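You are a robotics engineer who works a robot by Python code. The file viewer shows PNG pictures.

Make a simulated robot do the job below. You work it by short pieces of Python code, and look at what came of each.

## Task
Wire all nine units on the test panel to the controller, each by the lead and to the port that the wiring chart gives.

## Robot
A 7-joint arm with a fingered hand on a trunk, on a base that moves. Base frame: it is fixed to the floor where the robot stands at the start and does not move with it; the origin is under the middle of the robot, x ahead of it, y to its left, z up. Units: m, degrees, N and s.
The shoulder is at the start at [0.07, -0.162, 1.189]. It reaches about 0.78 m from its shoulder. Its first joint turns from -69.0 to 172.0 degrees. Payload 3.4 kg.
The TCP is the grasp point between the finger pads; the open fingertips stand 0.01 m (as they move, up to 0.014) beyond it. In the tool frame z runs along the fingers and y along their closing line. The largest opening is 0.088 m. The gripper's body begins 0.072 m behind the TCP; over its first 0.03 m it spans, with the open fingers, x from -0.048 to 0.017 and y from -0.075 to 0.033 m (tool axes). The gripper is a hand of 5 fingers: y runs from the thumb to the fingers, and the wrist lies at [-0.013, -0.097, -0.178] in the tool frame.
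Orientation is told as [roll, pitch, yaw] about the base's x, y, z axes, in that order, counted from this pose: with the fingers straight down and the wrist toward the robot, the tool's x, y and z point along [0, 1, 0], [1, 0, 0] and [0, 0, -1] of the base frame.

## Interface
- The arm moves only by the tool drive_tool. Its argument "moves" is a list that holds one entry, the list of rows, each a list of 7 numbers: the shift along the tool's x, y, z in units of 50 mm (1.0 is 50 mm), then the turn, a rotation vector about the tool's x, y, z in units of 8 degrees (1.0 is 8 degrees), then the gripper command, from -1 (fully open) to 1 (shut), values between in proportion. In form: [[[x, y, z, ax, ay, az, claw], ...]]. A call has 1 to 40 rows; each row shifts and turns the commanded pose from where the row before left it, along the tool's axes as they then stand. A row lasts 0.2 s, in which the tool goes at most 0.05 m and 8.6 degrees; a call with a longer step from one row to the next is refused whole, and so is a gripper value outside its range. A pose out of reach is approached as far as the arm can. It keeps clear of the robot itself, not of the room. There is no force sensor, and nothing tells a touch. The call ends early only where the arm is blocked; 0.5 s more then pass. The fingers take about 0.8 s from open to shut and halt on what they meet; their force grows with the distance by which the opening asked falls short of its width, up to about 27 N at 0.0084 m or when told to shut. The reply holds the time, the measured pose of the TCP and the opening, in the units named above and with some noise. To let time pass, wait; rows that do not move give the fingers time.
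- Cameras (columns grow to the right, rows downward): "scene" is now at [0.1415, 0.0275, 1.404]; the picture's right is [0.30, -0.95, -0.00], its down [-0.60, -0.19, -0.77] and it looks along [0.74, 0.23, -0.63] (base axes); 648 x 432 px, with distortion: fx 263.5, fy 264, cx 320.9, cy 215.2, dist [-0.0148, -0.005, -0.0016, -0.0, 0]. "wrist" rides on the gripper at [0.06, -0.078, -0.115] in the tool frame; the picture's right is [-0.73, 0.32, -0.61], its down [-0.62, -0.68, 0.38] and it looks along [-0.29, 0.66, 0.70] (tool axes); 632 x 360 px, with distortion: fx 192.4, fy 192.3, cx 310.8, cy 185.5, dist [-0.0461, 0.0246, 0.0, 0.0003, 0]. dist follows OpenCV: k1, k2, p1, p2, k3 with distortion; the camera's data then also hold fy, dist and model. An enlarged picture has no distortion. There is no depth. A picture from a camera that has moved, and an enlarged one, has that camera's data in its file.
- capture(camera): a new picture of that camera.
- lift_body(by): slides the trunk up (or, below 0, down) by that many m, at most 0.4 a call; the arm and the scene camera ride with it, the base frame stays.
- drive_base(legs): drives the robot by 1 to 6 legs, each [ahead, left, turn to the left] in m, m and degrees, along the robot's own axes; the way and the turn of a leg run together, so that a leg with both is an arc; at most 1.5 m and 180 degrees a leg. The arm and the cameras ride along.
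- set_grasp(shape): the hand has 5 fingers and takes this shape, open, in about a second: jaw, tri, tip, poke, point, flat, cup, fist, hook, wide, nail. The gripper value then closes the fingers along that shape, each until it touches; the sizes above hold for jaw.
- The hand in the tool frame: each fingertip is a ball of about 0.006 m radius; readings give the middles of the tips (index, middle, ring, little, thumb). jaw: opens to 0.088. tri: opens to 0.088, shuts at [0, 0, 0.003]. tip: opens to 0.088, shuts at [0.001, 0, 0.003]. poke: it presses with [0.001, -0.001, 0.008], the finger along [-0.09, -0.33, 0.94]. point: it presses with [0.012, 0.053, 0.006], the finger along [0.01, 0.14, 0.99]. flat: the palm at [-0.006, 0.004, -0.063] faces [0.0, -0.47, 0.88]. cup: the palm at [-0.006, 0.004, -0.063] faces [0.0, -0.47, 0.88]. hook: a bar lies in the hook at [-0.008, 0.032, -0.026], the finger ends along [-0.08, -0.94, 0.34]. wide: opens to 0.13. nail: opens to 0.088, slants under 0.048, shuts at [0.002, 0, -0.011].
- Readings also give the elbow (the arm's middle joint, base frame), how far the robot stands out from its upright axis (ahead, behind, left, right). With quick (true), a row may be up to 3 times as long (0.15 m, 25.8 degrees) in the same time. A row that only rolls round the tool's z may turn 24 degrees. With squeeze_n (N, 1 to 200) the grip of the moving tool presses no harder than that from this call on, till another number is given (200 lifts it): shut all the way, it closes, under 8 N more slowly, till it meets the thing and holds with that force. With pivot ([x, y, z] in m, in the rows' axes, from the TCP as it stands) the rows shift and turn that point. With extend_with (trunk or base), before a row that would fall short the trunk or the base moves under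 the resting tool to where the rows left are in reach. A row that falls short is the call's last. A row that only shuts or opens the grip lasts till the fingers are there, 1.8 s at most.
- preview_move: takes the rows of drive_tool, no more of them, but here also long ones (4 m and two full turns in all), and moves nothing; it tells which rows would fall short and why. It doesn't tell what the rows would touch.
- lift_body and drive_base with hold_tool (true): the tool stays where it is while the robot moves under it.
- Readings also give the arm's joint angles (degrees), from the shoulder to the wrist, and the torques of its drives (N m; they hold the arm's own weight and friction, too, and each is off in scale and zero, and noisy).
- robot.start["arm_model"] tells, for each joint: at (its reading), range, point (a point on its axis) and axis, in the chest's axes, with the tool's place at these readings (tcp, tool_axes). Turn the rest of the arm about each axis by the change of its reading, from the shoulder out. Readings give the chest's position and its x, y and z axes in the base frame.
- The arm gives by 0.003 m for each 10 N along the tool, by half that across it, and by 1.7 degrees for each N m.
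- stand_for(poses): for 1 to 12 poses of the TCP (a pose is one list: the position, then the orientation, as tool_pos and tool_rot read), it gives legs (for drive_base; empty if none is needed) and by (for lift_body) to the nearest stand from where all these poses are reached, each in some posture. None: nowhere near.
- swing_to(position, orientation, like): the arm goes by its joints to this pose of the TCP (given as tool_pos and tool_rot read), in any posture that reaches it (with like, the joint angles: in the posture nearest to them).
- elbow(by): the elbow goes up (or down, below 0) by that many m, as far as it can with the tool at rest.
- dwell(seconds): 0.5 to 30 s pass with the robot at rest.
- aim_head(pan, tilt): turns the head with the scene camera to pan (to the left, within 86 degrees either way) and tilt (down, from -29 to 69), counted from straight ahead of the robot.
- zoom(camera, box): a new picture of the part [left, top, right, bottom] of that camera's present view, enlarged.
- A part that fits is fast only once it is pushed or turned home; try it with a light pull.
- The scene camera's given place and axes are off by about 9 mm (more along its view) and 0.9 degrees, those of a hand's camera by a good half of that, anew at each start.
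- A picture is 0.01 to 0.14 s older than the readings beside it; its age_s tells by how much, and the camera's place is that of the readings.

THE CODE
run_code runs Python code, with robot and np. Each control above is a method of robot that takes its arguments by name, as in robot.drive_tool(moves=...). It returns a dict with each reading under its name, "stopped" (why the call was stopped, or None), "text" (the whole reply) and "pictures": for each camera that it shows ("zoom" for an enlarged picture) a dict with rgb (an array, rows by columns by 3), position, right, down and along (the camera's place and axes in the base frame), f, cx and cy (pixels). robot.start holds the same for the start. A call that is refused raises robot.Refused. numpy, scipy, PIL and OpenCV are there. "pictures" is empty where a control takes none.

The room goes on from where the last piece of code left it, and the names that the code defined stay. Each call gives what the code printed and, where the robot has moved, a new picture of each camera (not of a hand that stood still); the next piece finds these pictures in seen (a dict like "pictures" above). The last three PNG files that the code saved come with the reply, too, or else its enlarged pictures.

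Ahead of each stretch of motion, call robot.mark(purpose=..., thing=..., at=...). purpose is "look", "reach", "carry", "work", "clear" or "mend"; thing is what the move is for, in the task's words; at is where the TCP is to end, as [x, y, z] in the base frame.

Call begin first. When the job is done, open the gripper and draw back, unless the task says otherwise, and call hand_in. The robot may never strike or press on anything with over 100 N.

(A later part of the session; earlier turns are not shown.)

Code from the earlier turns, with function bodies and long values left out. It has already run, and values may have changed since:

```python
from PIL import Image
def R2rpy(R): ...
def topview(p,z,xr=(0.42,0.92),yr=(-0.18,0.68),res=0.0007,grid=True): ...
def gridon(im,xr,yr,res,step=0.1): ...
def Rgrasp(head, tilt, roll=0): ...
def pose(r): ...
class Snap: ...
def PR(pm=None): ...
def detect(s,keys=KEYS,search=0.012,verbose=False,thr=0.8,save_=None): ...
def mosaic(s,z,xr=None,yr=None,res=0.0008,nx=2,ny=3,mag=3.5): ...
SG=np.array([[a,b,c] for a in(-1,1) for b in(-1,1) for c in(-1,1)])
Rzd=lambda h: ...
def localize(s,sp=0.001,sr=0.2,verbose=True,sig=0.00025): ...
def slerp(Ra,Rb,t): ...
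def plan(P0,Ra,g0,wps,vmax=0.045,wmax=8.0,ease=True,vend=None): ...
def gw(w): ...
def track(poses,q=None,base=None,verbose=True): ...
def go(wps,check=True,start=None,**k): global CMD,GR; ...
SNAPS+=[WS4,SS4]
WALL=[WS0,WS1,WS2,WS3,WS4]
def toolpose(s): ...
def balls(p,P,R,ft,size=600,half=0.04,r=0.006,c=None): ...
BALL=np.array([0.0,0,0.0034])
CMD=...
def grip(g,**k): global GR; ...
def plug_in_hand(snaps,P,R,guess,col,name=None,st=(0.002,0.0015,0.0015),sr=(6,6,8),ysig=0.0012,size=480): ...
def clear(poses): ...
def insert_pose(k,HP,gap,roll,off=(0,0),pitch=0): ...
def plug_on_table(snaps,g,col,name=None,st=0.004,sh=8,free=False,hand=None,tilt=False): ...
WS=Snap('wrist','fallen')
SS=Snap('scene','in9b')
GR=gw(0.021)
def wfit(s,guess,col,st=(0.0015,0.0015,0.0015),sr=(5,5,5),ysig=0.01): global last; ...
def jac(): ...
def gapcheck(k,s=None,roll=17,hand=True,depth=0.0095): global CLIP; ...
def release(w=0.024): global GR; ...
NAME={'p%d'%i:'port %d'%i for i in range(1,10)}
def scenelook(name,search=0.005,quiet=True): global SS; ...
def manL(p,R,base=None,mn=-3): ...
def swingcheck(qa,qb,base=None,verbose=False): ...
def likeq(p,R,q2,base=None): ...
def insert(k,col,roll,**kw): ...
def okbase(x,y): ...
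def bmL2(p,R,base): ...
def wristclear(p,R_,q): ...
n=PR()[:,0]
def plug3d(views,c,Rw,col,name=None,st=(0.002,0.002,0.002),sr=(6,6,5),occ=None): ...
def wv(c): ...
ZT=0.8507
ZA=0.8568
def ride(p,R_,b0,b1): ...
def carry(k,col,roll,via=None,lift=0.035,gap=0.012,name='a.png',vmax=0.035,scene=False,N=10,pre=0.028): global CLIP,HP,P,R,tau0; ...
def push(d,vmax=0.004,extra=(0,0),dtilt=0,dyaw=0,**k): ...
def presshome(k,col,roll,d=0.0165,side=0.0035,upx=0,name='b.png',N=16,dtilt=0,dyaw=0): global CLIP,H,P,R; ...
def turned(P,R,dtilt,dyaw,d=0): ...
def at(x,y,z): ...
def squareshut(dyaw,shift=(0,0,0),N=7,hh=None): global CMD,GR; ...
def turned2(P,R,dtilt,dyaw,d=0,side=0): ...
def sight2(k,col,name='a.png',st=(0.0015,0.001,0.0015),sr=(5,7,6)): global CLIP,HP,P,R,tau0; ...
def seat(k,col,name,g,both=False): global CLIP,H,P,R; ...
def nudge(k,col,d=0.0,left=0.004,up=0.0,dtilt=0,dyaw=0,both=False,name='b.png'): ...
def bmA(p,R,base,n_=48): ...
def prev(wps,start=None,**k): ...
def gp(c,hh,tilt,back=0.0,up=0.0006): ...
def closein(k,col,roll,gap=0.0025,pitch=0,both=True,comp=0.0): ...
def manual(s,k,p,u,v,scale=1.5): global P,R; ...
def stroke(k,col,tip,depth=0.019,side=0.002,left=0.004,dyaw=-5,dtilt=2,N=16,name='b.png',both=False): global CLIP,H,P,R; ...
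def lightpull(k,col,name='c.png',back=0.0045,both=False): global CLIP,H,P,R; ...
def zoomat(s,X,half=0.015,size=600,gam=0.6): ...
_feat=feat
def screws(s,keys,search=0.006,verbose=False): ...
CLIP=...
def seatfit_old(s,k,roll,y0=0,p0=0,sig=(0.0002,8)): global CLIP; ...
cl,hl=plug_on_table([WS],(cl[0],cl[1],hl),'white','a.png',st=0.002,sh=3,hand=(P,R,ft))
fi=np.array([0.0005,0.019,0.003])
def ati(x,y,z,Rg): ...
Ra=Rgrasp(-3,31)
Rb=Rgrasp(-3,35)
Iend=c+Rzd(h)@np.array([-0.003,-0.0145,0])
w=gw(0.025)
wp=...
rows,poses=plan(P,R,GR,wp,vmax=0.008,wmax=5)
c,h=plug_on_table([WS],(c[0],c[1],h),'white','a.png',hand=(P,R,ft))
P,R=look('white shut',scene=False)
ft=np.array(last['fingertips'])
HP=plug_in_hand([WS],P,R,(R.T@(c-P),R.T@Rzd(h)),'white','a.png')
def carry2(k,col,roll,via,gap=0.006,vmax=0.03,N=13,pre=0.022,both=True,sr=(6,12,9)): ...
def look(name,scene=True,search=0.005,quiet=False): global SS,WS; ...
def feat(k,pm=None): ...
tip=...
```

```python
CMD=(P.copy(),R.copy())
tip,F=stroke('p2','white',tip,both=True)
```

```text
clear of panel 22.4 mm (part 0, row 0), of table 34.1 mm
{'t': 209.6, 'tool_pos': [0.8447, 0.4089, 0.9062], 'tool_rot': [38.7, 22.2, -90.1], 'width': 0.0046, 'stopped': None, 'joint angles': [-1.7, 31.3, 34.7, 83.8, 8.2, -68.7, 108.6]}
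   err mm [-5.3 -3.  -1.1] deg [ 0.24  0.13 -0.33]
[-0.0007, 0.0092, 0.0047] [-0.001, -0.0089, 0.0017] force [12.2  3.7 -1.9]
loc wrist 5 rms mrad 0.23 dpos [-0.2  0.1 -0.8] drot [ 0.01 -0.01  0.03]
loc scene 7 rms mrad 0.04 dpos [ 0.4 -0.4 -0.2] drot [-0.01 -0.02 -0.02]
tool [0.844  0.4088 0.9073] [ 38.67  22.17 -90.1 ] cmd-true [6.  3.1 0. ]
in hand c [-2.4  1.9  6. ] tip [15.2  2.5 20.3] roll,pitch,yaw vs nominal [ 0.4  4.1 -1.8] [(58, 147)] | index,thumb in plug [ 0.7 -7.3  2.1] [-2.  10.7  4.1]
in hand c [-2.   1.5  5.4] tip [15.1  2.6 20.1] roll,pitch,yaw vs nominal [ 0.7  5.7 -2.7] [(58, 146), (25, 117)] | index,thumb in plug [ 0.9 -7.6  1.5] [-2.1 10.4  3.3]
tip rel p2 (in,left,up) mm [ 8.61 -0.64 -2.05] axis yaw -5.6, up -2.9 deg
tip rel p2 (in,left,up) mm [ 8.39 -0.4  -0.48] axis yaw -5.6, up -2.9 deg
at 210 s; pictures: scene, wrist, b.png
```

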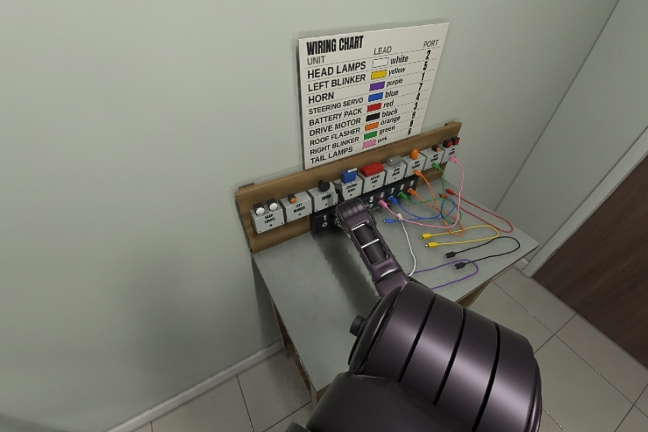

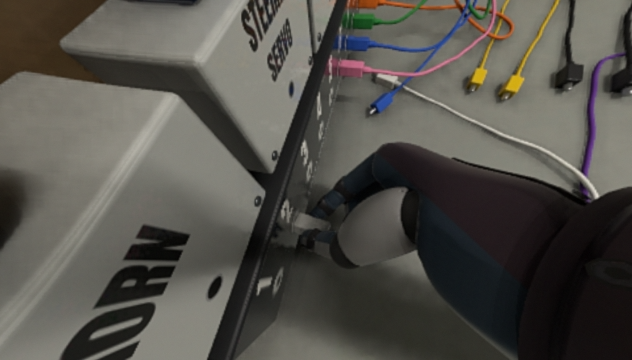

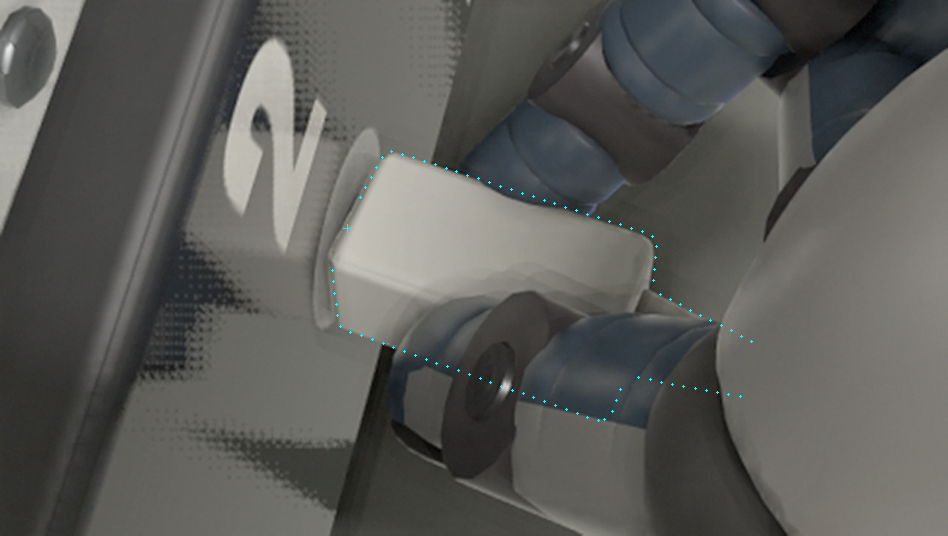

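```python
tip,F=nudge('p2','white',0.001,-0.003,-0.001,both=True); cw,Rw,d=gapcheck('p2',roll=22)
```

```text
{'t': 210.5, 'tool_pos': [0.8463, 0.4086, 0.9075], 'tool_rot': [38.7, 22.2, -89.9], 'width': 0.0048, 'stopped': None, 'joint angles': [-1.5, 31.5, 34.7, 83.0, 8.5, -68.1, 108.2]}
   err mm [-4.9 -0.3  1.2] deg [ 0.24  0.13 -0.13]
[-0.0007, 0.0092, 0.0047] [-0.001, -0.0089, 0.0017] force [13.4  1.8 -3.1]
loc wrist 5 rms mrad 0.23 dpos [0.6 0.2 0.2] drot [0.06 0.06 0.11]
loc scene 7 rms mrad 0.04 dpos [ 0.4 -0.4 -0.1] drot [-0.01 -0.02 -0.  ]
tool [0.8449 0.4075 0.9066] [ 38.72  22.18 -89.95] cmd-true [ 6.3  1.5 -0.3]
in hand c [-2.4  1.6  5.6] tip [15.1  0.8 20. ] roll,pitch,yaw vs nominal [1.4 4.5 1.9] [(57, 146)] | index,thumb in plug [ 0.5 -7.6  1.9] [-1.1 10.6  3.7]
in hand c [-2.   1.2  4.9] tip [15.1  0.7 19.7] roll,pitch,yaw vs nominal [1.  5.7 1.1] [(58, 145), (24, 121)] | index,thumb in plug [ 0.7 -8.   1.1] [-1.1 10.1  2.9]
tip rel p2 (in,left,up) mm [ 9.24 -0.31 -1.7 ] axis yaw -1.9, up -1.4 deg
tip rel p2 (in,left,up) mm [ 9.04 -0.1  -0.26] axis yaw -1.9, up -1.4 deg
p2 depth,left,up [ 9.07  0.17 -0.05] roll,pitch,yaw [20.4 -2.2 -1.4] {} [(51, 148)]
at 210 s; pictures: scene, wrist, b.png
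```

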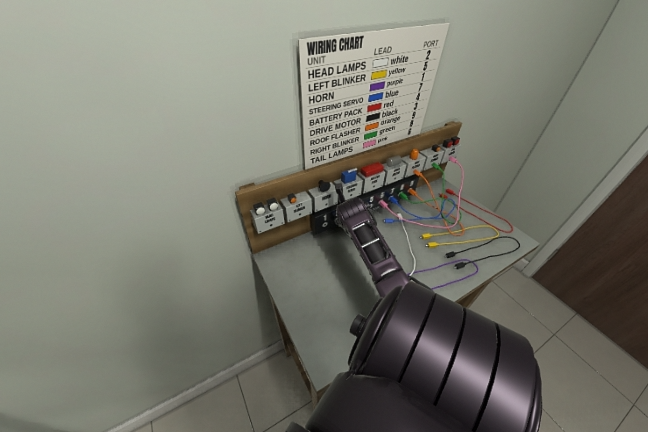

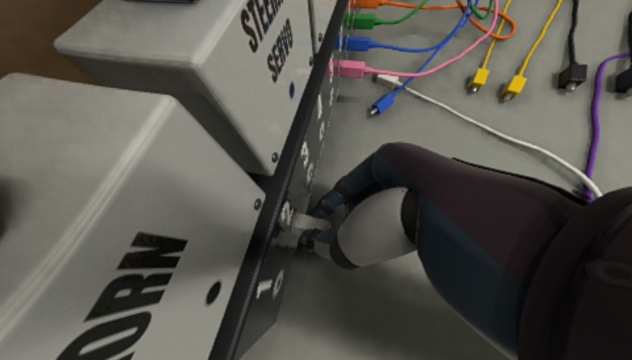

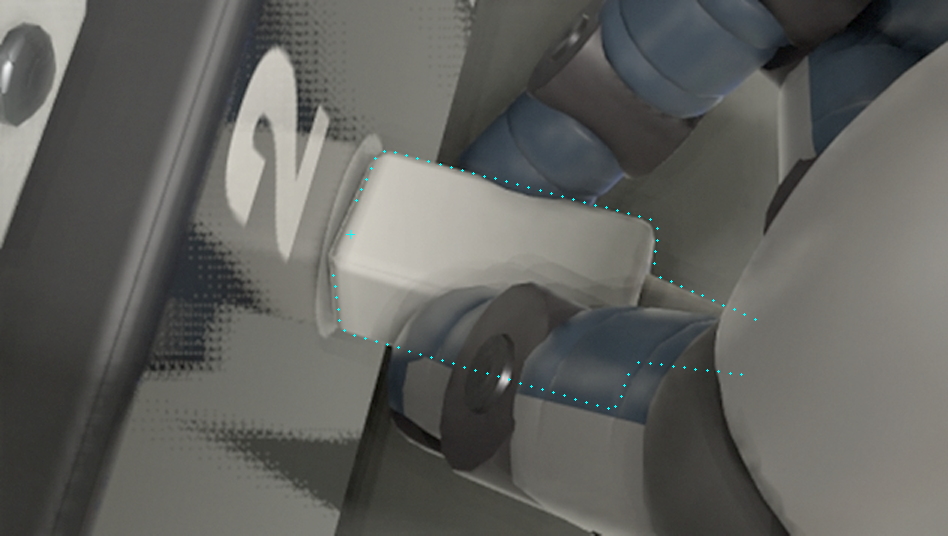

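```python
F=lightpull('p2','white',back=0.005,both=True); cw,Rw,d=gapcheck('p2',roll=22)
```

```text
{'t': 211.2, 'tool_pos': [0.8414, 0.4078, 0.9053], 'tool_rot': [39.0, 22.1, -89.5], 'width': 0.0047, 'stopped': None, 'joint angles': [-3.2, 30.8, 35.8, 85.2, 8.9, -68.1, 108.1]}
   err mm [ 1.4  1.6 -1.3] deg [ 0.14 -0.15  0.15]
pull force [-3.4  0.5 -0.3] [0.0013, 0.0088, 0.004] [0.0022, -0.0094, 0.0023]
loc wrist 5 rms mrad 0.16 dpos [0.7 0.3 0.1] drot [-0.05 -0.09 -0.02]
loc scene 7 rms mrad 0.04 dpos [ 0.1 -0.2  0.1] drot [-0.02 -0.02 -0.01]
tool [0.8416 0.4076 0.9062] [ 39.09  22.17 -89.55] cmd-true [-1.6 -1.4  0.4]
in hand c [0.5 1.  7.1] tip [17.9  1.  21.5] roll,pitch,yaw vs nominal [3.3 4.5 0.1] [(61, 146)] | index,thumb in plug [-1.3 -7.6  3.3] [-1.7 10.7  4.2]
in hand c [0.8 0.7 6.6] tip [17.4  1.4 21.9] roll,pitch,yaw vs nominal [ 5.2  7.6 -1.8] [(59, 143), (20, 118)] | index,thumb in plug [-1.1 -7.9  3. ] [-2.2 10.3  3.1]
tip rel p2 (in,left,up) mm [ 9.16 -0.56 -2.41] axis yaw -3.6, up -3.9 deg
tip rel p2 (in,left,up) mm [ 8.86 -0.3  -0.64] axis yaw -3.6, up -3.9 deg
p2 depth,left,up [ 9.    0.22 -0.05] roll,pitch,yaw [22.   2.6 -3.5] {} [(51, 145)]
at 211 s; pictures: scene, wrist, c.png
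```

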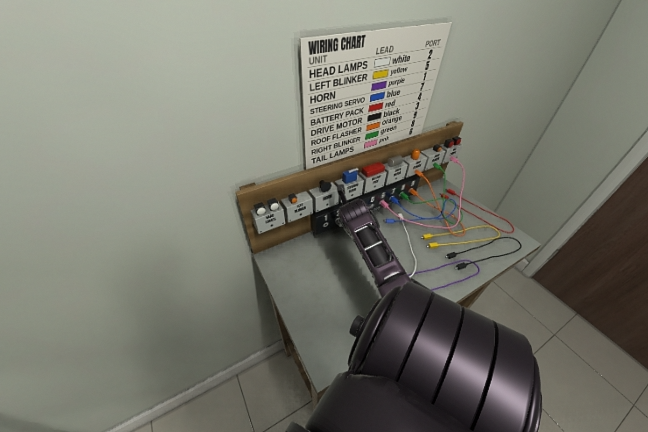

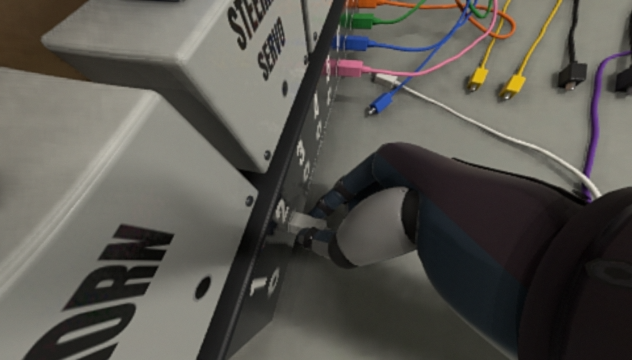

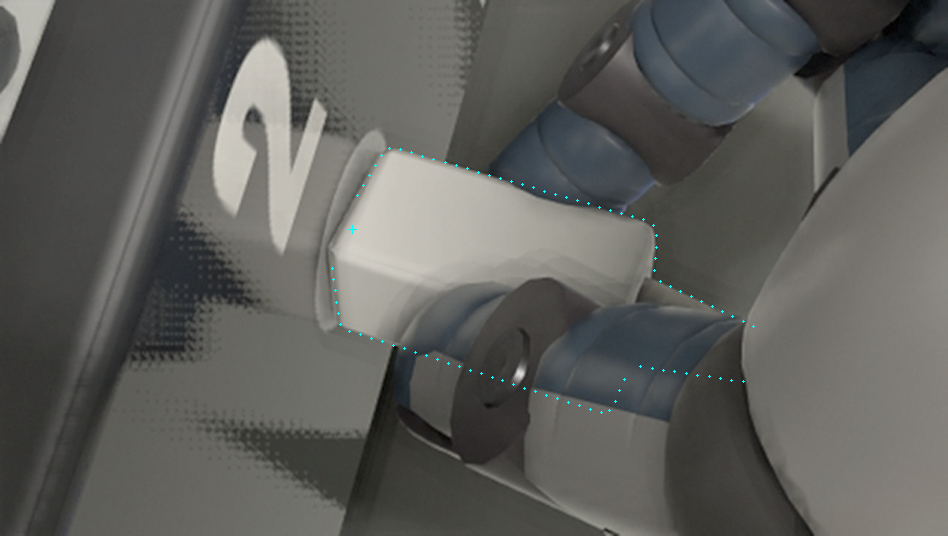

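```python
P1=P-0.03*R[:,2]-0.015*n
Rg=Rgrasp(80,35); Pv=np.array([0.615,0.295,0.915])
wp=[(P1,R,gw(0.022)),(np.array([0.72,0.36,0.955]),slerp(R,Rg,0.5),gw(0.024)),(Pv,Rg,gw(0.025))]
poses=prev(wp,vmax=0.04,wmax=7.8); clear(poses); o=track(poses,verbose=False); print([round(x[0]) for x in o],np.round(o[-1][1]))
robot.mark(purpose='clear',thing='white plug in port 2',at=list(map(float,P1)))
release(0.022)
robot.mark(purpose='reach',thing='purple lead, first plug',at=list(map(float,Pv)))
go(wp,start=(P,R),vmax=0.04,wmax=7.8)
P,R=look('purple above')
Image.fromarray(mosaic(SS,ZA,(0.5,0.90),(0.05,0.55),0.0005,mag=5)).save('a.png')
Image.fromarray(mosaic(WS,ZA,(0.5,0.90),(0.05,0.55),0.0005,mag=4)).save('b.png')
print(seatfit_old(SS,'p2',22))
```

```text
13 every row is in reach

clear of panel 43.0 mm (part 0, row 0), of table 47.2 mm
[10, 11, 19, 27, 28, 28, 28, 27, 26, 23, 21, 19, 18] [-46.  32.  64.  68. 106. -63. -33.]
{'t': 212.5, 'tool_pos': [0.8396, 0.4067, 0.9042], 'tool_rot': [38.9, 22.1, -89.7], 'width': 0.0217, 'stopped': None, 'joint angles': [-3.4, 30.8, 35.8, 85.3, 8.9, -68.3, 108.1]}
{'t': 215.6, 'tool_pos': [0.612, 0.294, 0.9152], 'tool_rot': [35.1, 0.1, -10.1], 'width': 0.0228, 'stopped': None, 'joint angles': [-46.6, 32.4, 64.3, 68.6, 105.8, -63.2, -32.4]}
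   err mm [-3.  -1.   0.2] deg [ 0.12  0.08 -0.1 ]
loc wrist 10 rms mrad 0.15 dpos [-0.4  0.1 -1.1] drot [ 0.03  0.01 -0.09]
loc scene 10 rms mrad 0.06 dpos [ 0.4 -0.3 -0.1] drot [-0.02 -0.01 -0.01]
tool [0.6108 0.2953 0.9144] [ 35.08  -0.03 -10.04] cmd-true [ 4.2 -0.3  0.6]
(np.float64(9.4), array([32.4,  0.8, -2.1]), [(111, 121)])
at 216 s; pictures: scene, wrist, a.png, b.png
```

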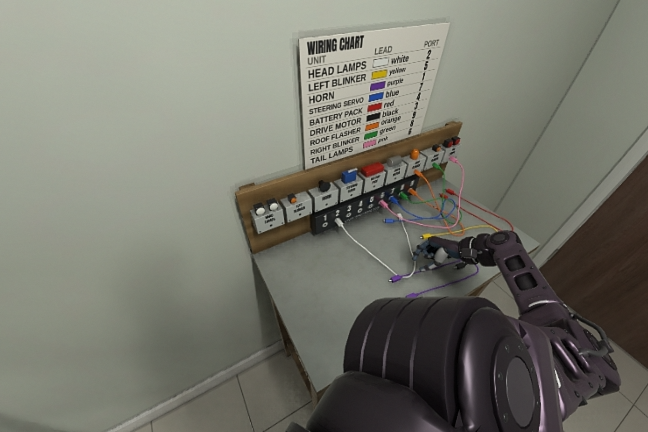

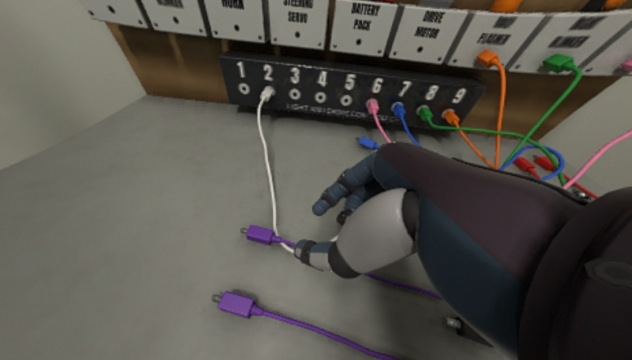

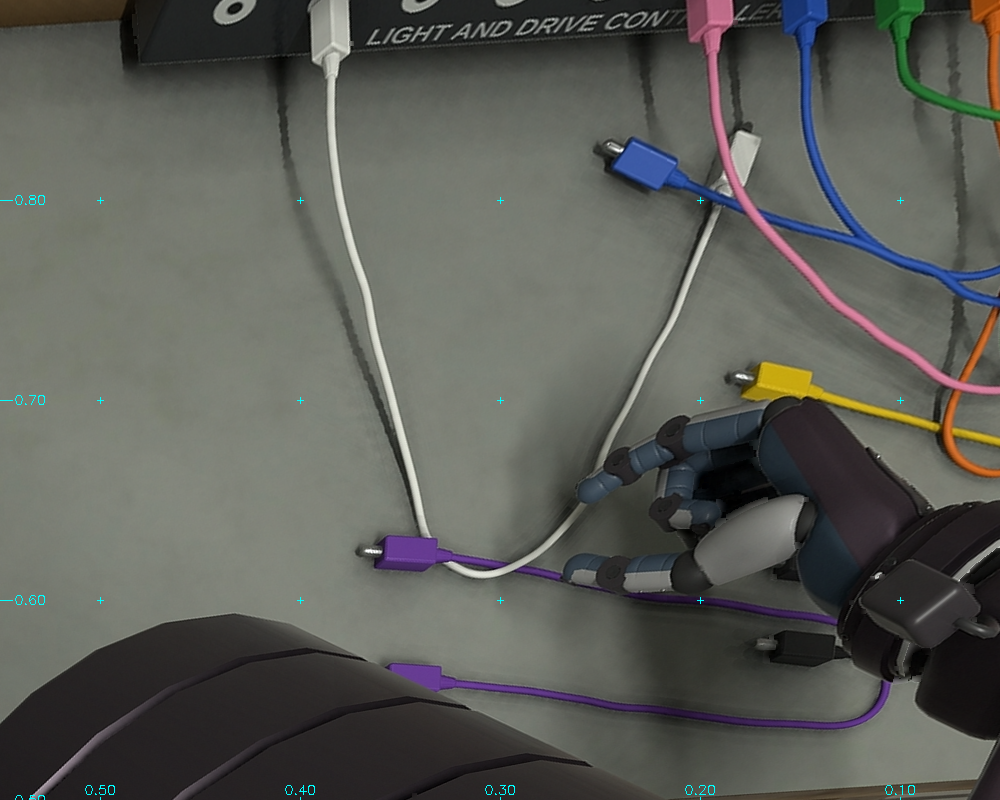

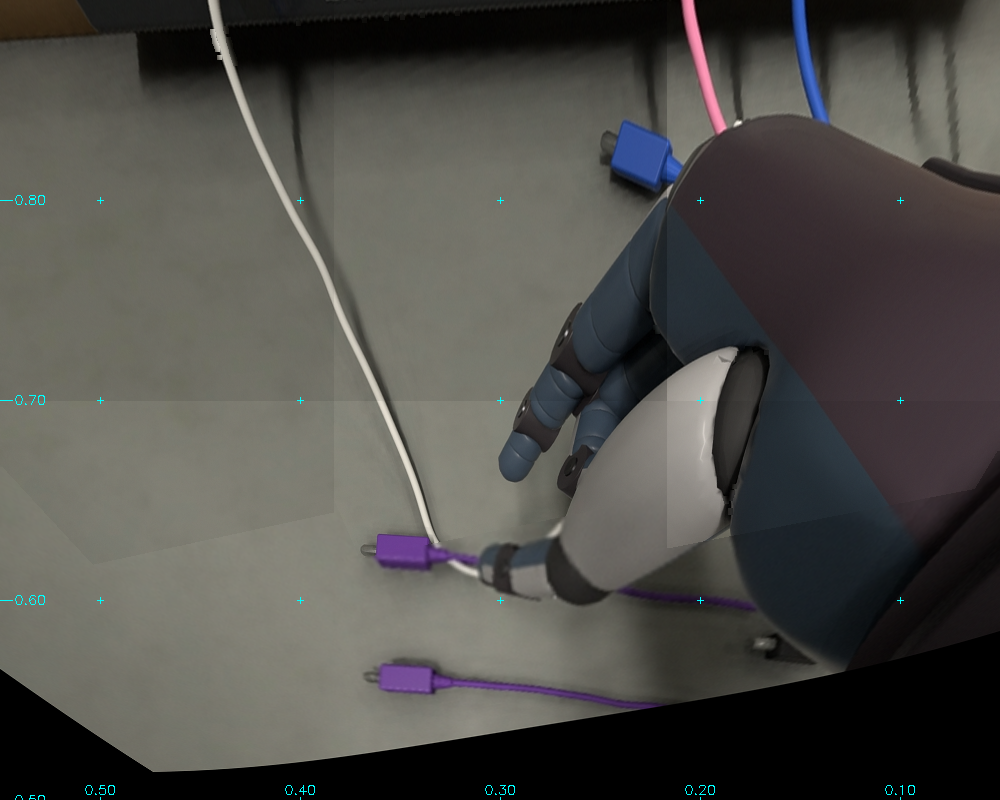

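```python
ft=np.array(last['fingertips'])
c,h=plug_on_table([WS,SS],(0.623,0.347,88),'purple','a.png',free=True,tilt=True,hand=(P,R,ft))
p=WS.tile(c+0.04*SG*[1,1,0.1],2,6); tv=topview(p,ZT+0.003,(0.58,0.68),(0.29,0.39),0.00014,False); Image.fromarray(gridon(tv,(0.58,0.68),(0.29,0.39),0.00014)).save('b.png')
```

```text
plug [0.6235 0.3472 0.8566] [-1.4  0.2 86.2] [(151, 172), (150, 162)]
at 216 s; pictures: a.png, b.png
```

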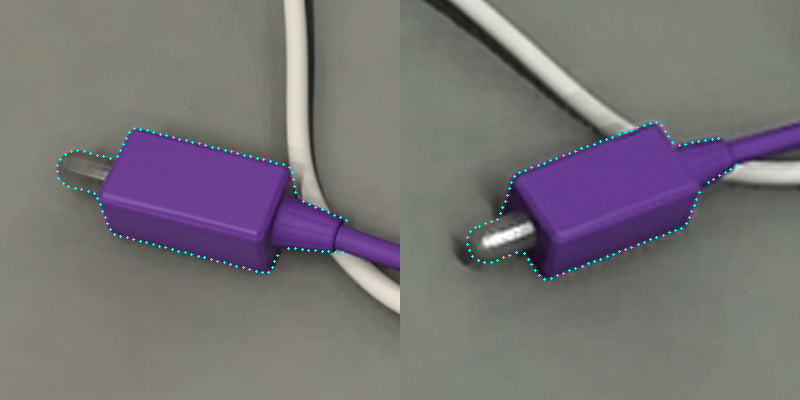

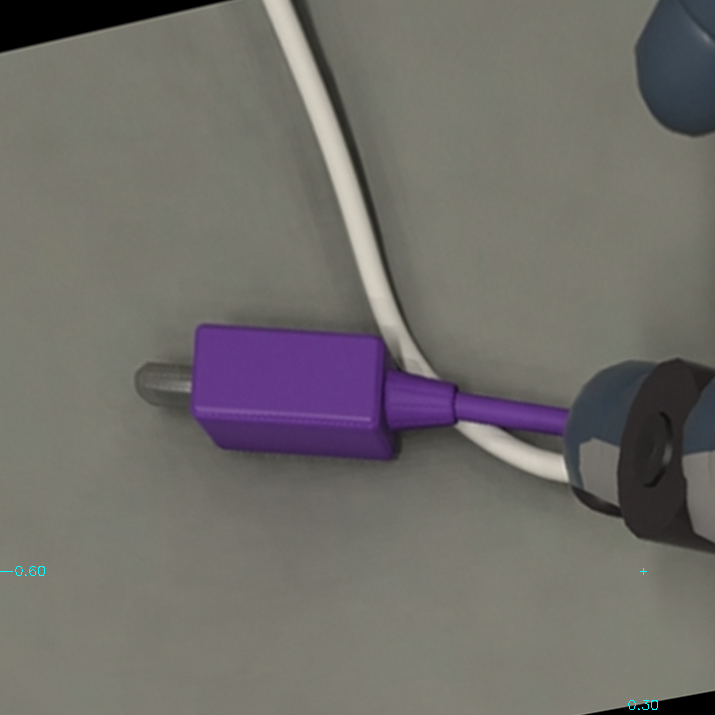

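```python
def down(c,h,col,tilt=35,skew=-3,back=0.003,up=0.0004,w=0.021,ahead=0.0,via=None,hi=0.02,roll=0,mark=None):
    global P,R
    Rg=Rgrasp(h+skew,tilt,roll); Pg=np.array([c[0],c[1],ZA])+Rzd(h)@[-back,0,up]-Rg@BALL; d=Rzd(h)[:,0]
    wp=(via or [])+[(Pg+(ahead or -0.003)*d+[0,0,hi],Rg,gw(max(w,0.021)))]+([(Pg+ahead*d+[0,0,0.001],Rg,gw(w))] if ahead else [])+[(Pg,Rg,gw(w))]
    clear(plan(P,R,GR,wp)[1]); robot.mark(purpose='reach',thing=mark or '%s lead'%col,at=list(map(float,Pg)))
    go(wp,start=(P,R),vmax=0.02 if ahead else 0.028,wmax=7.5)
    return atplug(c,h,col)
def atplug(c,h,col,**k):
    global P,R,CLIP
    CLIP=False; P,R=look(col+' down',scene=False,quiet=True); ft=np.array(last['fingertips'])
    c,h=plug_on_table([WS],(c[0],c[1],h),col,'a.png',hand=(P,R,ft),**k)
    f=np.array([Rzd(h).T@(P+R@f-c) for f in ft[[0,4]]]); print('index,thumb',np.round(f*1e3,1),'skew',round(R2rpy(R)[2]+90-h,1))
    Image.fromarray(balls(WS.tile(P+0.03*SG,2),P,R,ft)).save('b.png'); return c,h,f
def shut(c,h,col,dyaw=0,shift=None,N=9):
    global P,R,HP,CMD
    if shift is None and dyaw==0: grip(1.0,squeeze_n=N)
    else: squareshut(dyaw,shift or (0,0,0),N,h)
    P,R=look(col+' shut',scene=False,quiet=True)
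    HP=plug_in_hand([WS],P,R,(R.T@(np.array([c[0],c[1],ZA])-P),R.T@Rzd(h)),col,'a.png'); print('plug at',P+R@HP[0])
c,h,f=down(c,h,'purple',ahead=0.009,mark='purple lead, first plug')
```

```text
clear of panel 208.8 mm (part 1, row 2), of table 2.1 mm
{'t': 217.4, 'tool_pos': [0.6242, 0.3407, 0.8593], 'tool_rot': [35.2, 0.0, -7.1], 'width': 0.0204, 'stopped': None, 'joint angles': [-38.9, 29.8, 56.6, 67.4, 102.0, -59.7, -36.3]}
   err mm [ 1.1 -1.6 -0.7] deg [ 0.2  -0.02 -0.3 ]
tool [0.6231 0.3421 0.8611] [35.22  0.13 -7.14] cmd-true [-0.   0.2 -1.1]
plug [0.6238 0.3472 0.8568] [ 0.   0.  85.9] [(153, 179)]
index,thumb [[ -2.9 -17.    1.4]
 [ -1.8  18.3   3.3]] skew -3.0
at 217 s; pictures: scene, wrist, a.png, b.png
```

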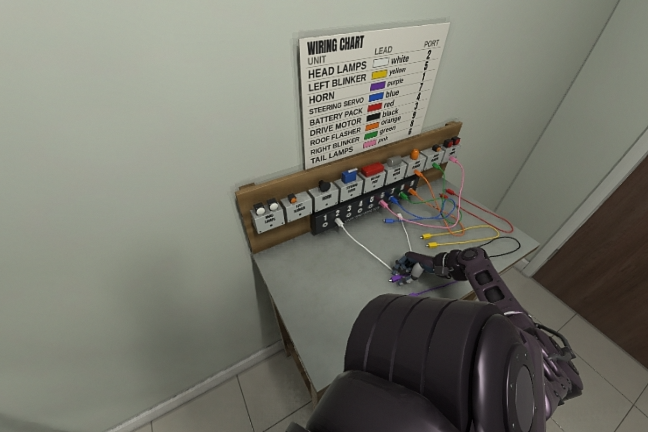

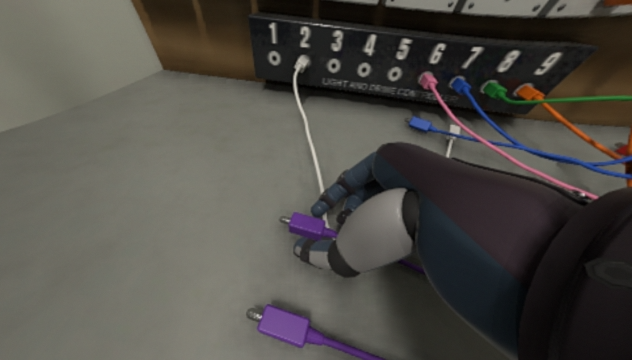

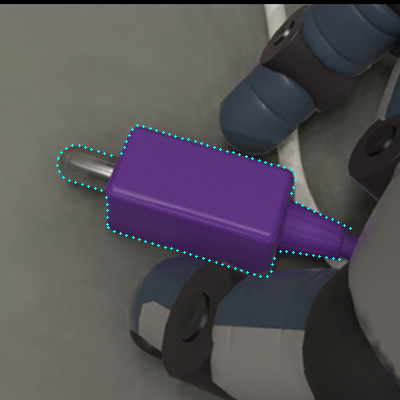

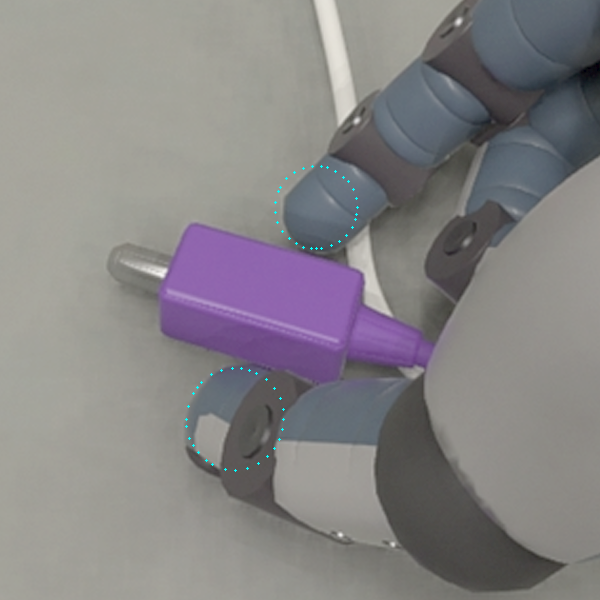

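```python
shut(c,h,'purple')
ft=np.array(last['fingertips'])
def carry2(k,col,roll,via,gap=0.006,vmax=0.03,N=13,pre=0.022,both=True,sr=(6,12,9)):
    global CMD
    Pi,Ri=insert_pose(k,HP,gap,roll)
    wp=via+[(Pi-pre*n+[0,0,0.003],slerp(via[-1][1],Ri,0.9),1),(Pi,Ri,1)]
    st=(P+np.array([0,0,min(0,(CMD[0]-P)[2])]),R)
    rows,poses=plan(*st,1,wp,vmax=vmax,wmax=7.5); clear(poses); o=track(poses,verbose=False); print([round(x[0]) if x else None for x in o])
    robot.mark(purpose='carry',thing='%s lead to %s'%(col,NAME[k]),at=list(map(float,Pi)))
    go(wp,start=st,vmax=vmax,wmax=7.5,squeeze_n=N)
    t=sight2(k,col,st=(0.002,0.0015,0.002),sr=sr); CMD=(P.copy(),R.copy()); return t
if ft[0,1]-ft[4,1]>0.02:
    tip=carry2('p1','purple',20,[(P+[0.002,0.008,0.022],Rgrasp(79,36,0),1),(np.array([0.675,0.415,0.90]),Rgrasp(52,38,4),1),(np.array([0.755,0.448,0.91]),Rgrasp(22,38,12),1)])
    Image.fromarray(mosaic(SS,ZA,(0.5,0.90),(0.05,0.55),0.0005,mag=5)).save('b.png')
```

```text
{'t': 218.8, 'tool_pos': [0.6244, 0.3407, 0.8591], 'tool_rot': [35.1, 0.1, -7.2], 'width': 0.0085, 'stopped': None, 'joint angles': [-38.9, 29.7, 56.6, 67.5, 101.9, -59.6, -36.2]}
[0.0013, 0.0098, 0.0028] [0.0006, -0.0113, 0.0036]
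tool [0.6234 0.3422 0.8609] [35.16  0.14 -7.16] cmd-true [-0.3  0.1 -1. ]
in hand c [ 2.1 -0.8  5.6] tip [20.4 -1.5 18.9] roll,pitch,yaw vs nominal [-2.9  0.8  1.9] [(95, 178)] | index,thumb in plug [ -2.6 -10.6   1.3] [-2.  10.6  1.3]
plug at [0.6232 0.3472 0.8576]
clear of panel 32.3 mm (part 5, row 13), of table 16.4 mm
[24, 25, 27, 29, 30, 30, 30, 27, 21, 15, 10, 6, 5, 5]
{'t': 222.1, 'tool_pos': [0.8254, 0.4488, 0.9044], 'tool_rot': [35.3, 19.7, -87.8], 'width': 0.0093, 'stopped': None, 'joint angles': [7.8, 15.0, 46.3, 92.6, -6.1, -75.1, 88.4]}
   err mm [ 2.   0.  -1.1] deg [-0.28 -0.13  0.43]
[0.0013, 0.0098, 0.0028] [0.0012, -0.0116, 0.0011]
loc wrist 2 rms mrad 0.02 dpos [1.1 0.1 0.5] drot [ 0.04 -0.03 -0.05]
loc scene 7 rms mrad 0.02 dpos [ 0.1 -0.2  0.1] drot [-0.02 -0.02 -0.01]
tool [0.8248 0.4492 0.9058] [ 35.3   19.66 -87.76] cmd-true [-1.3 -0.4 -0.3]
in hand c [ 1.8 -0.3  6.5] tip [20.3 -1.4 19.6] roll,pitch,yaw vs nominal [5.5 0.4 2.8] [(96, 180)] | index,thumb in plug [-3.1 -9.6  3.6] [-3.1 11.8  2.9]
tip rel p1 (in,left,up) mm [-4.39  0.67 -0.32] axis yaw 1.3, up 0.8 deg
in hand c [ 1.9 -0.3  6.3] tip [20.4 -1.5 19.3] roll,pitch,yaw vs nominal [4.8 0.2 3. ] [(98, 180), (14, 148)] | index,thumb in plug [-3.  -9.8  3.3] [-2.9 11.7  2.9]
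tip rel p1 (in,left,up) mm [-4.49  0.71 -0.02] axis yaw 1.3, up 1.1 deg
at 224 s; pictures: scene, wrist, a.png, b.png
```

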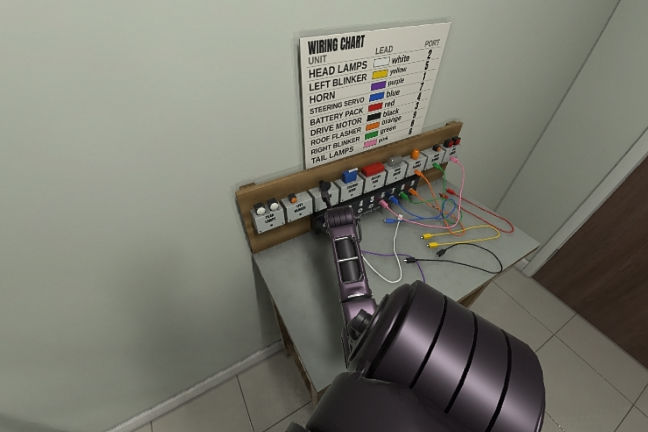

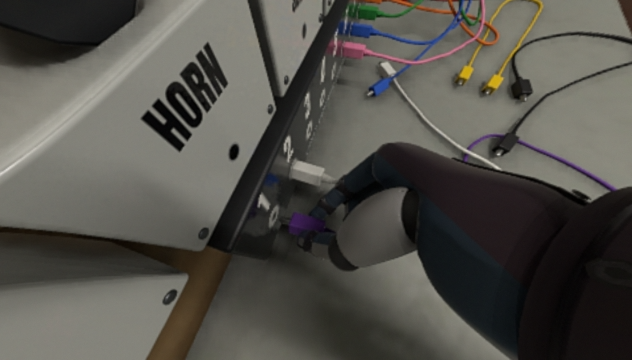

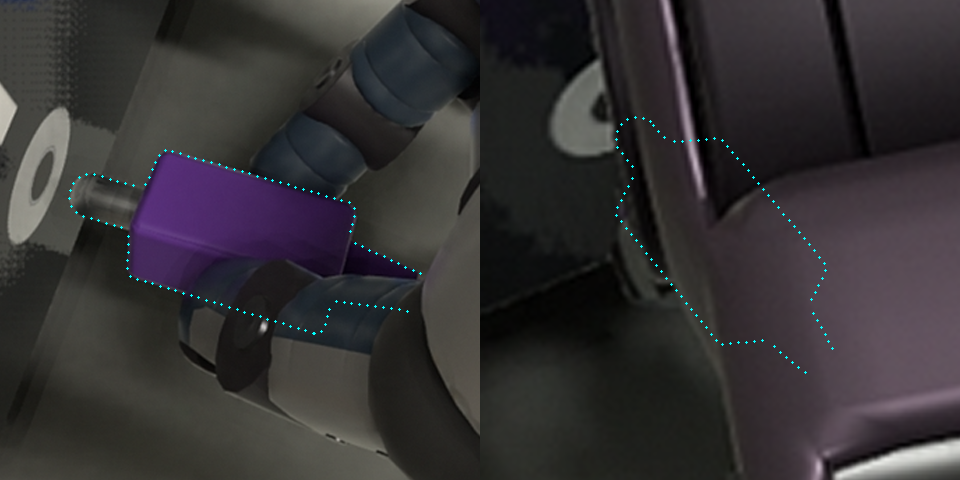

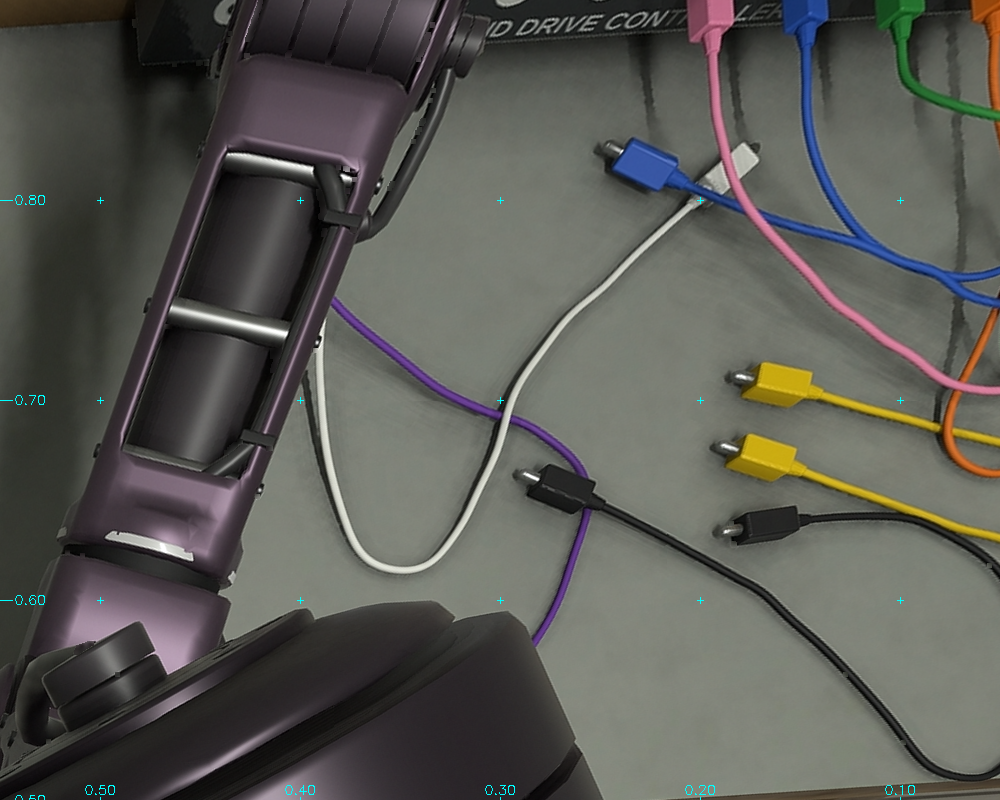

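```python
tip=np.array([-0.0044,0.0007,-0.0003])
tip,F=stroke('p1','purple',tip,side=0.0015,left=0.0033,dyaw=-3,dtilt=3)
```

```text
clear of panel 17.0 mm (part 5, row 0), of table 37.4 mm
{'t': 226.0, 'tool_pos': [0.8416, 0.4527, 0.9066], 'tool_rot': [36.9, 19.6, -91.5], 'width': 0.0074, 'stopped': None, 'joint angles': [11.8, 14.6, 45.3, 88.6, -11.5, -73.1, 93.0]}
   err mm [-6.1 -2.7 -0.4] deg [-0.07  0.31 -0.45]
[0.0004, 0.0106, 0.0033] [-0.0005, -0.0081, 0.0022] force [12.2  4.4  1.1]
loc wrist 4 rms mrad 0.14 dpos [0.1 0.6 0.5] drot [-0.05 -0.03 -0.11]
tool [0.8419 0.4523 0.907 ] [ 36.99  19.6  -91.46] cmd-true [ 5.8  3.1 -0. ]
in hand c [-0.9  1.7  4.4] tip [16.9 -0.1 18.4] roll,pitch,yaw vs nominal [-1.4  3.3  4.4] [(62, 147)] | index,thumb in plug [-0.4 -9.   1.4] [-0.3  9.8  2.2]
tip rel p1 (in,left,up) mm [9.54 0.05 0.19] axis yaw -0.5, up 0.3 deg
tip rel p1 (in,left,up) mm [9.56 0.02 0.02] axis yaw -0.5, up 0.3 deg
at 226 s; pictures: scene, wrist, b.png
```

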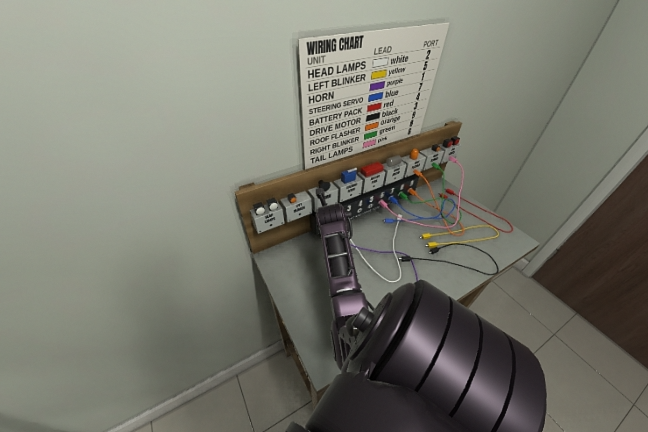

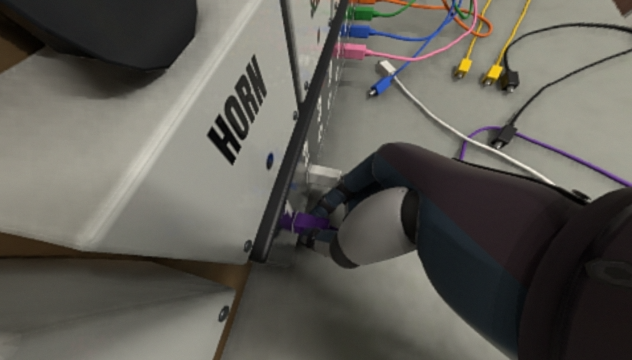

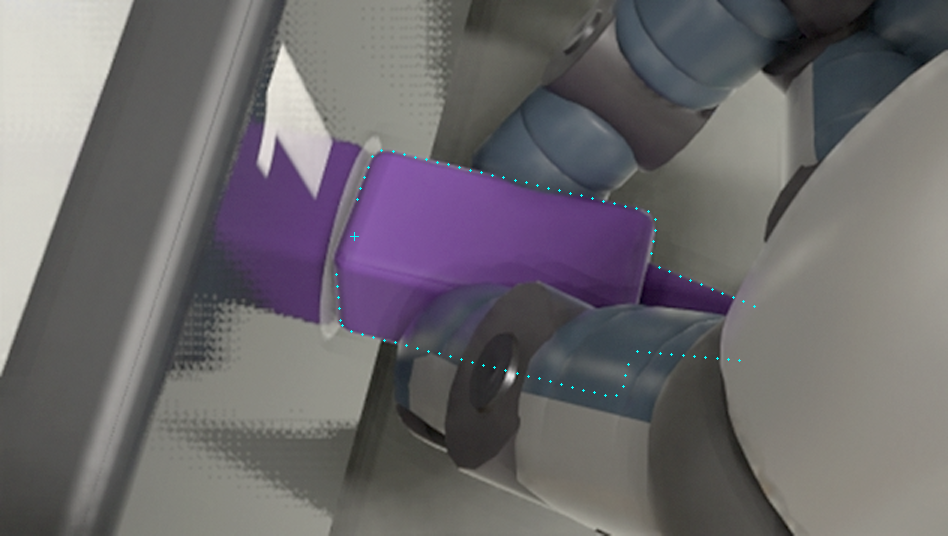

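```python
F=lightpull('p1','purple',back=0.005)
Image.fromarray(mosaic(WS,ZA,(0.46,0.86),(0.05,0.55),0.0005,mag=3)).save('b.png')
```

```text
{'t': 227.1, 'tool_pos': [0.8396, 0.4524, 0.9053], 'tool_rot': [37.2, 19.7, -91.0], 'width': 0.0075, 'stopped': None, 'joint angles': [9.8, 14.6, 45.2, 90.3, -9.9, -73.0, 93.5]}
   err mm [ 2.7  1.4 -1.7] deg [ 0.02  0.03 -0.05]
pull force [-2.5  0.9  0.1] [0.0013, 0.0111, 0.0033] [0.0023, -0.0107, 0.0023]
loc wrist 2 rms mrad 0.01 dpos [ 1.1 -0.2  0.3] drot [ 0.01 -0.03  0.  ]
tool [0.8385 0.4513 0.9059] [ 37.3   19.61 -91.08] cmd-true [-1.6 -0.3  1.2]
in hand c [1.2 1.3 7.8] tip [19.1  0.2 21.6] roll,pitch,yaw vs nominal [3.4 2.8 2.7] [(64, 147)] | index,thumb in plug [-3.1 -9.4  4.1] [-1.9 12.4  4.3]
tip rel p1 (in,left,up) mm [ 9.88 -0.81 -2.12] axis yaw -2.1, up 0.4 deg
tip rel p1 (in,left,up) mm [ 9.57 -0.37  0.07] axis yaw -2.1, up 0.4 deg
at 227 s; pictures: scene, wrist, c.png, b.png
```

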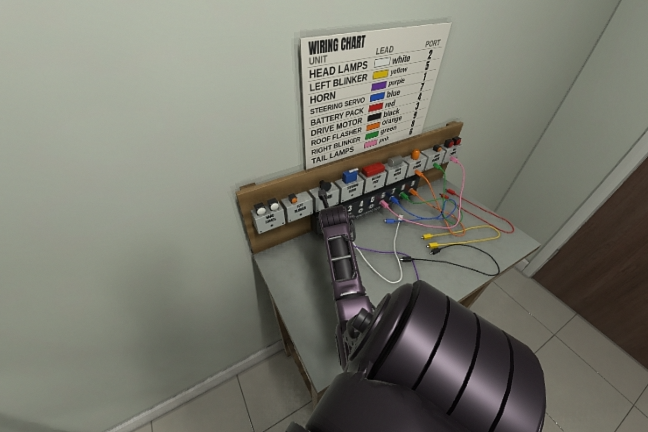

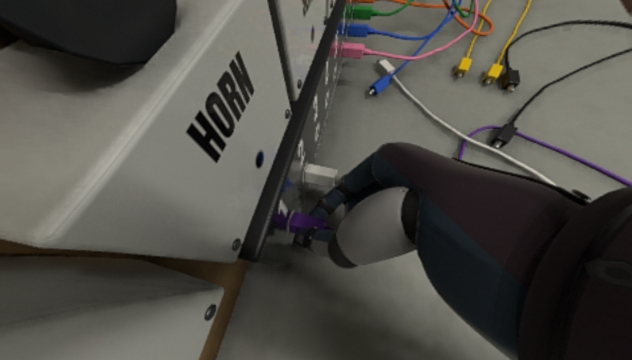

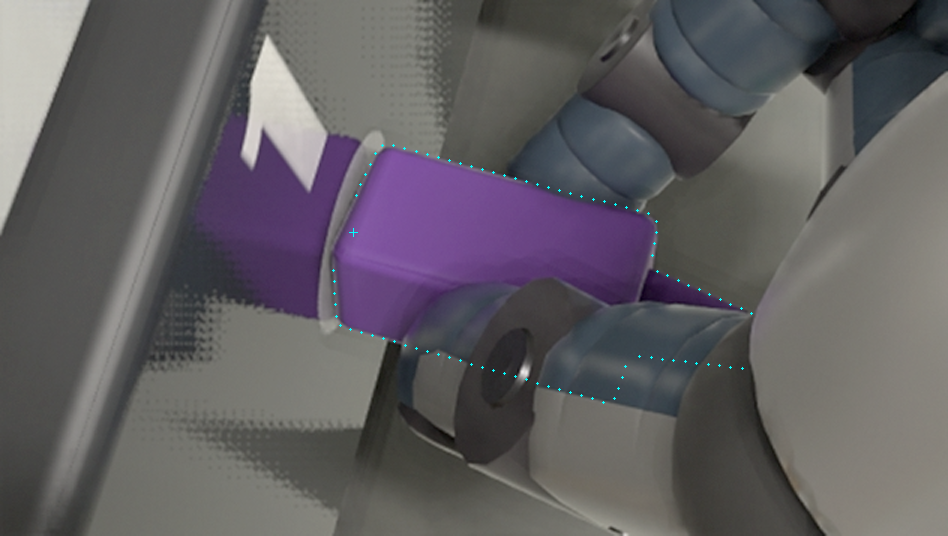

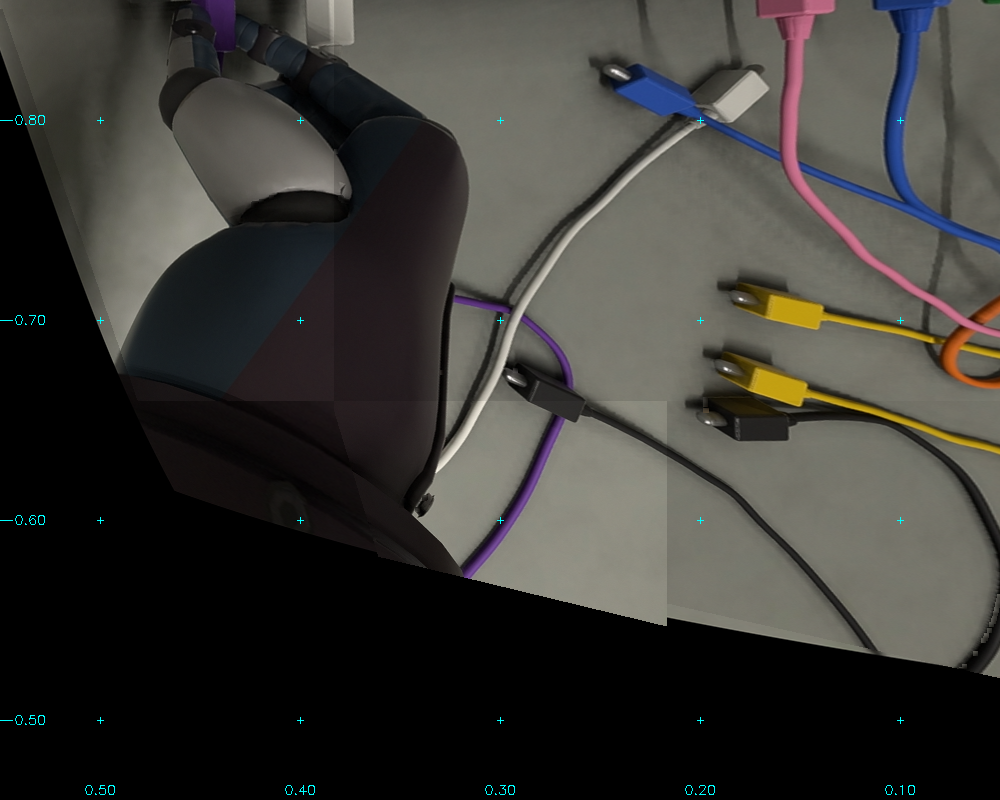

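```python
scenelook('after p1',0.005,False)
X=np.array([0.80,0.215,ZA])
a=zoomat(WS,X,0.05,650); b=zoomat(SS,X,0.05,650); Image.fromarray(np.hstack([a,b])).save('a.png')
X=np.array([0.66,0.28,ZA])
a=zoomat(WS,X,0.05,650); b=zoomat(SS,X,0.05,650); Image.fromarray(np.hstack([a,b])).save('b.png')
cb,hb=plug_on_table([WS,SS],(0.818,0.229,68),'blue',None,free=True,tilt=True)
cw_,hw=plug_on_table([WS,SS],(0.815,0.185,-42),'white','c.png',free=True,tilt=True)
```

```text
loc scene 7 rms mrad 0.02 dpos [ 0.1 -0.1  0.1] drot [-0.02 -0.02  0.  ]
plug [0.8152 0.2308 0.8608] [37.5  4.3 59.8] [(127, 152), (165, 173)]
plug [0.8121 0.1887 0.8571] [  2.1   0.2 -48.5] [(114, 151), (114, 127)]
at 227 s; pictures: a.png, b.png, c.png
```

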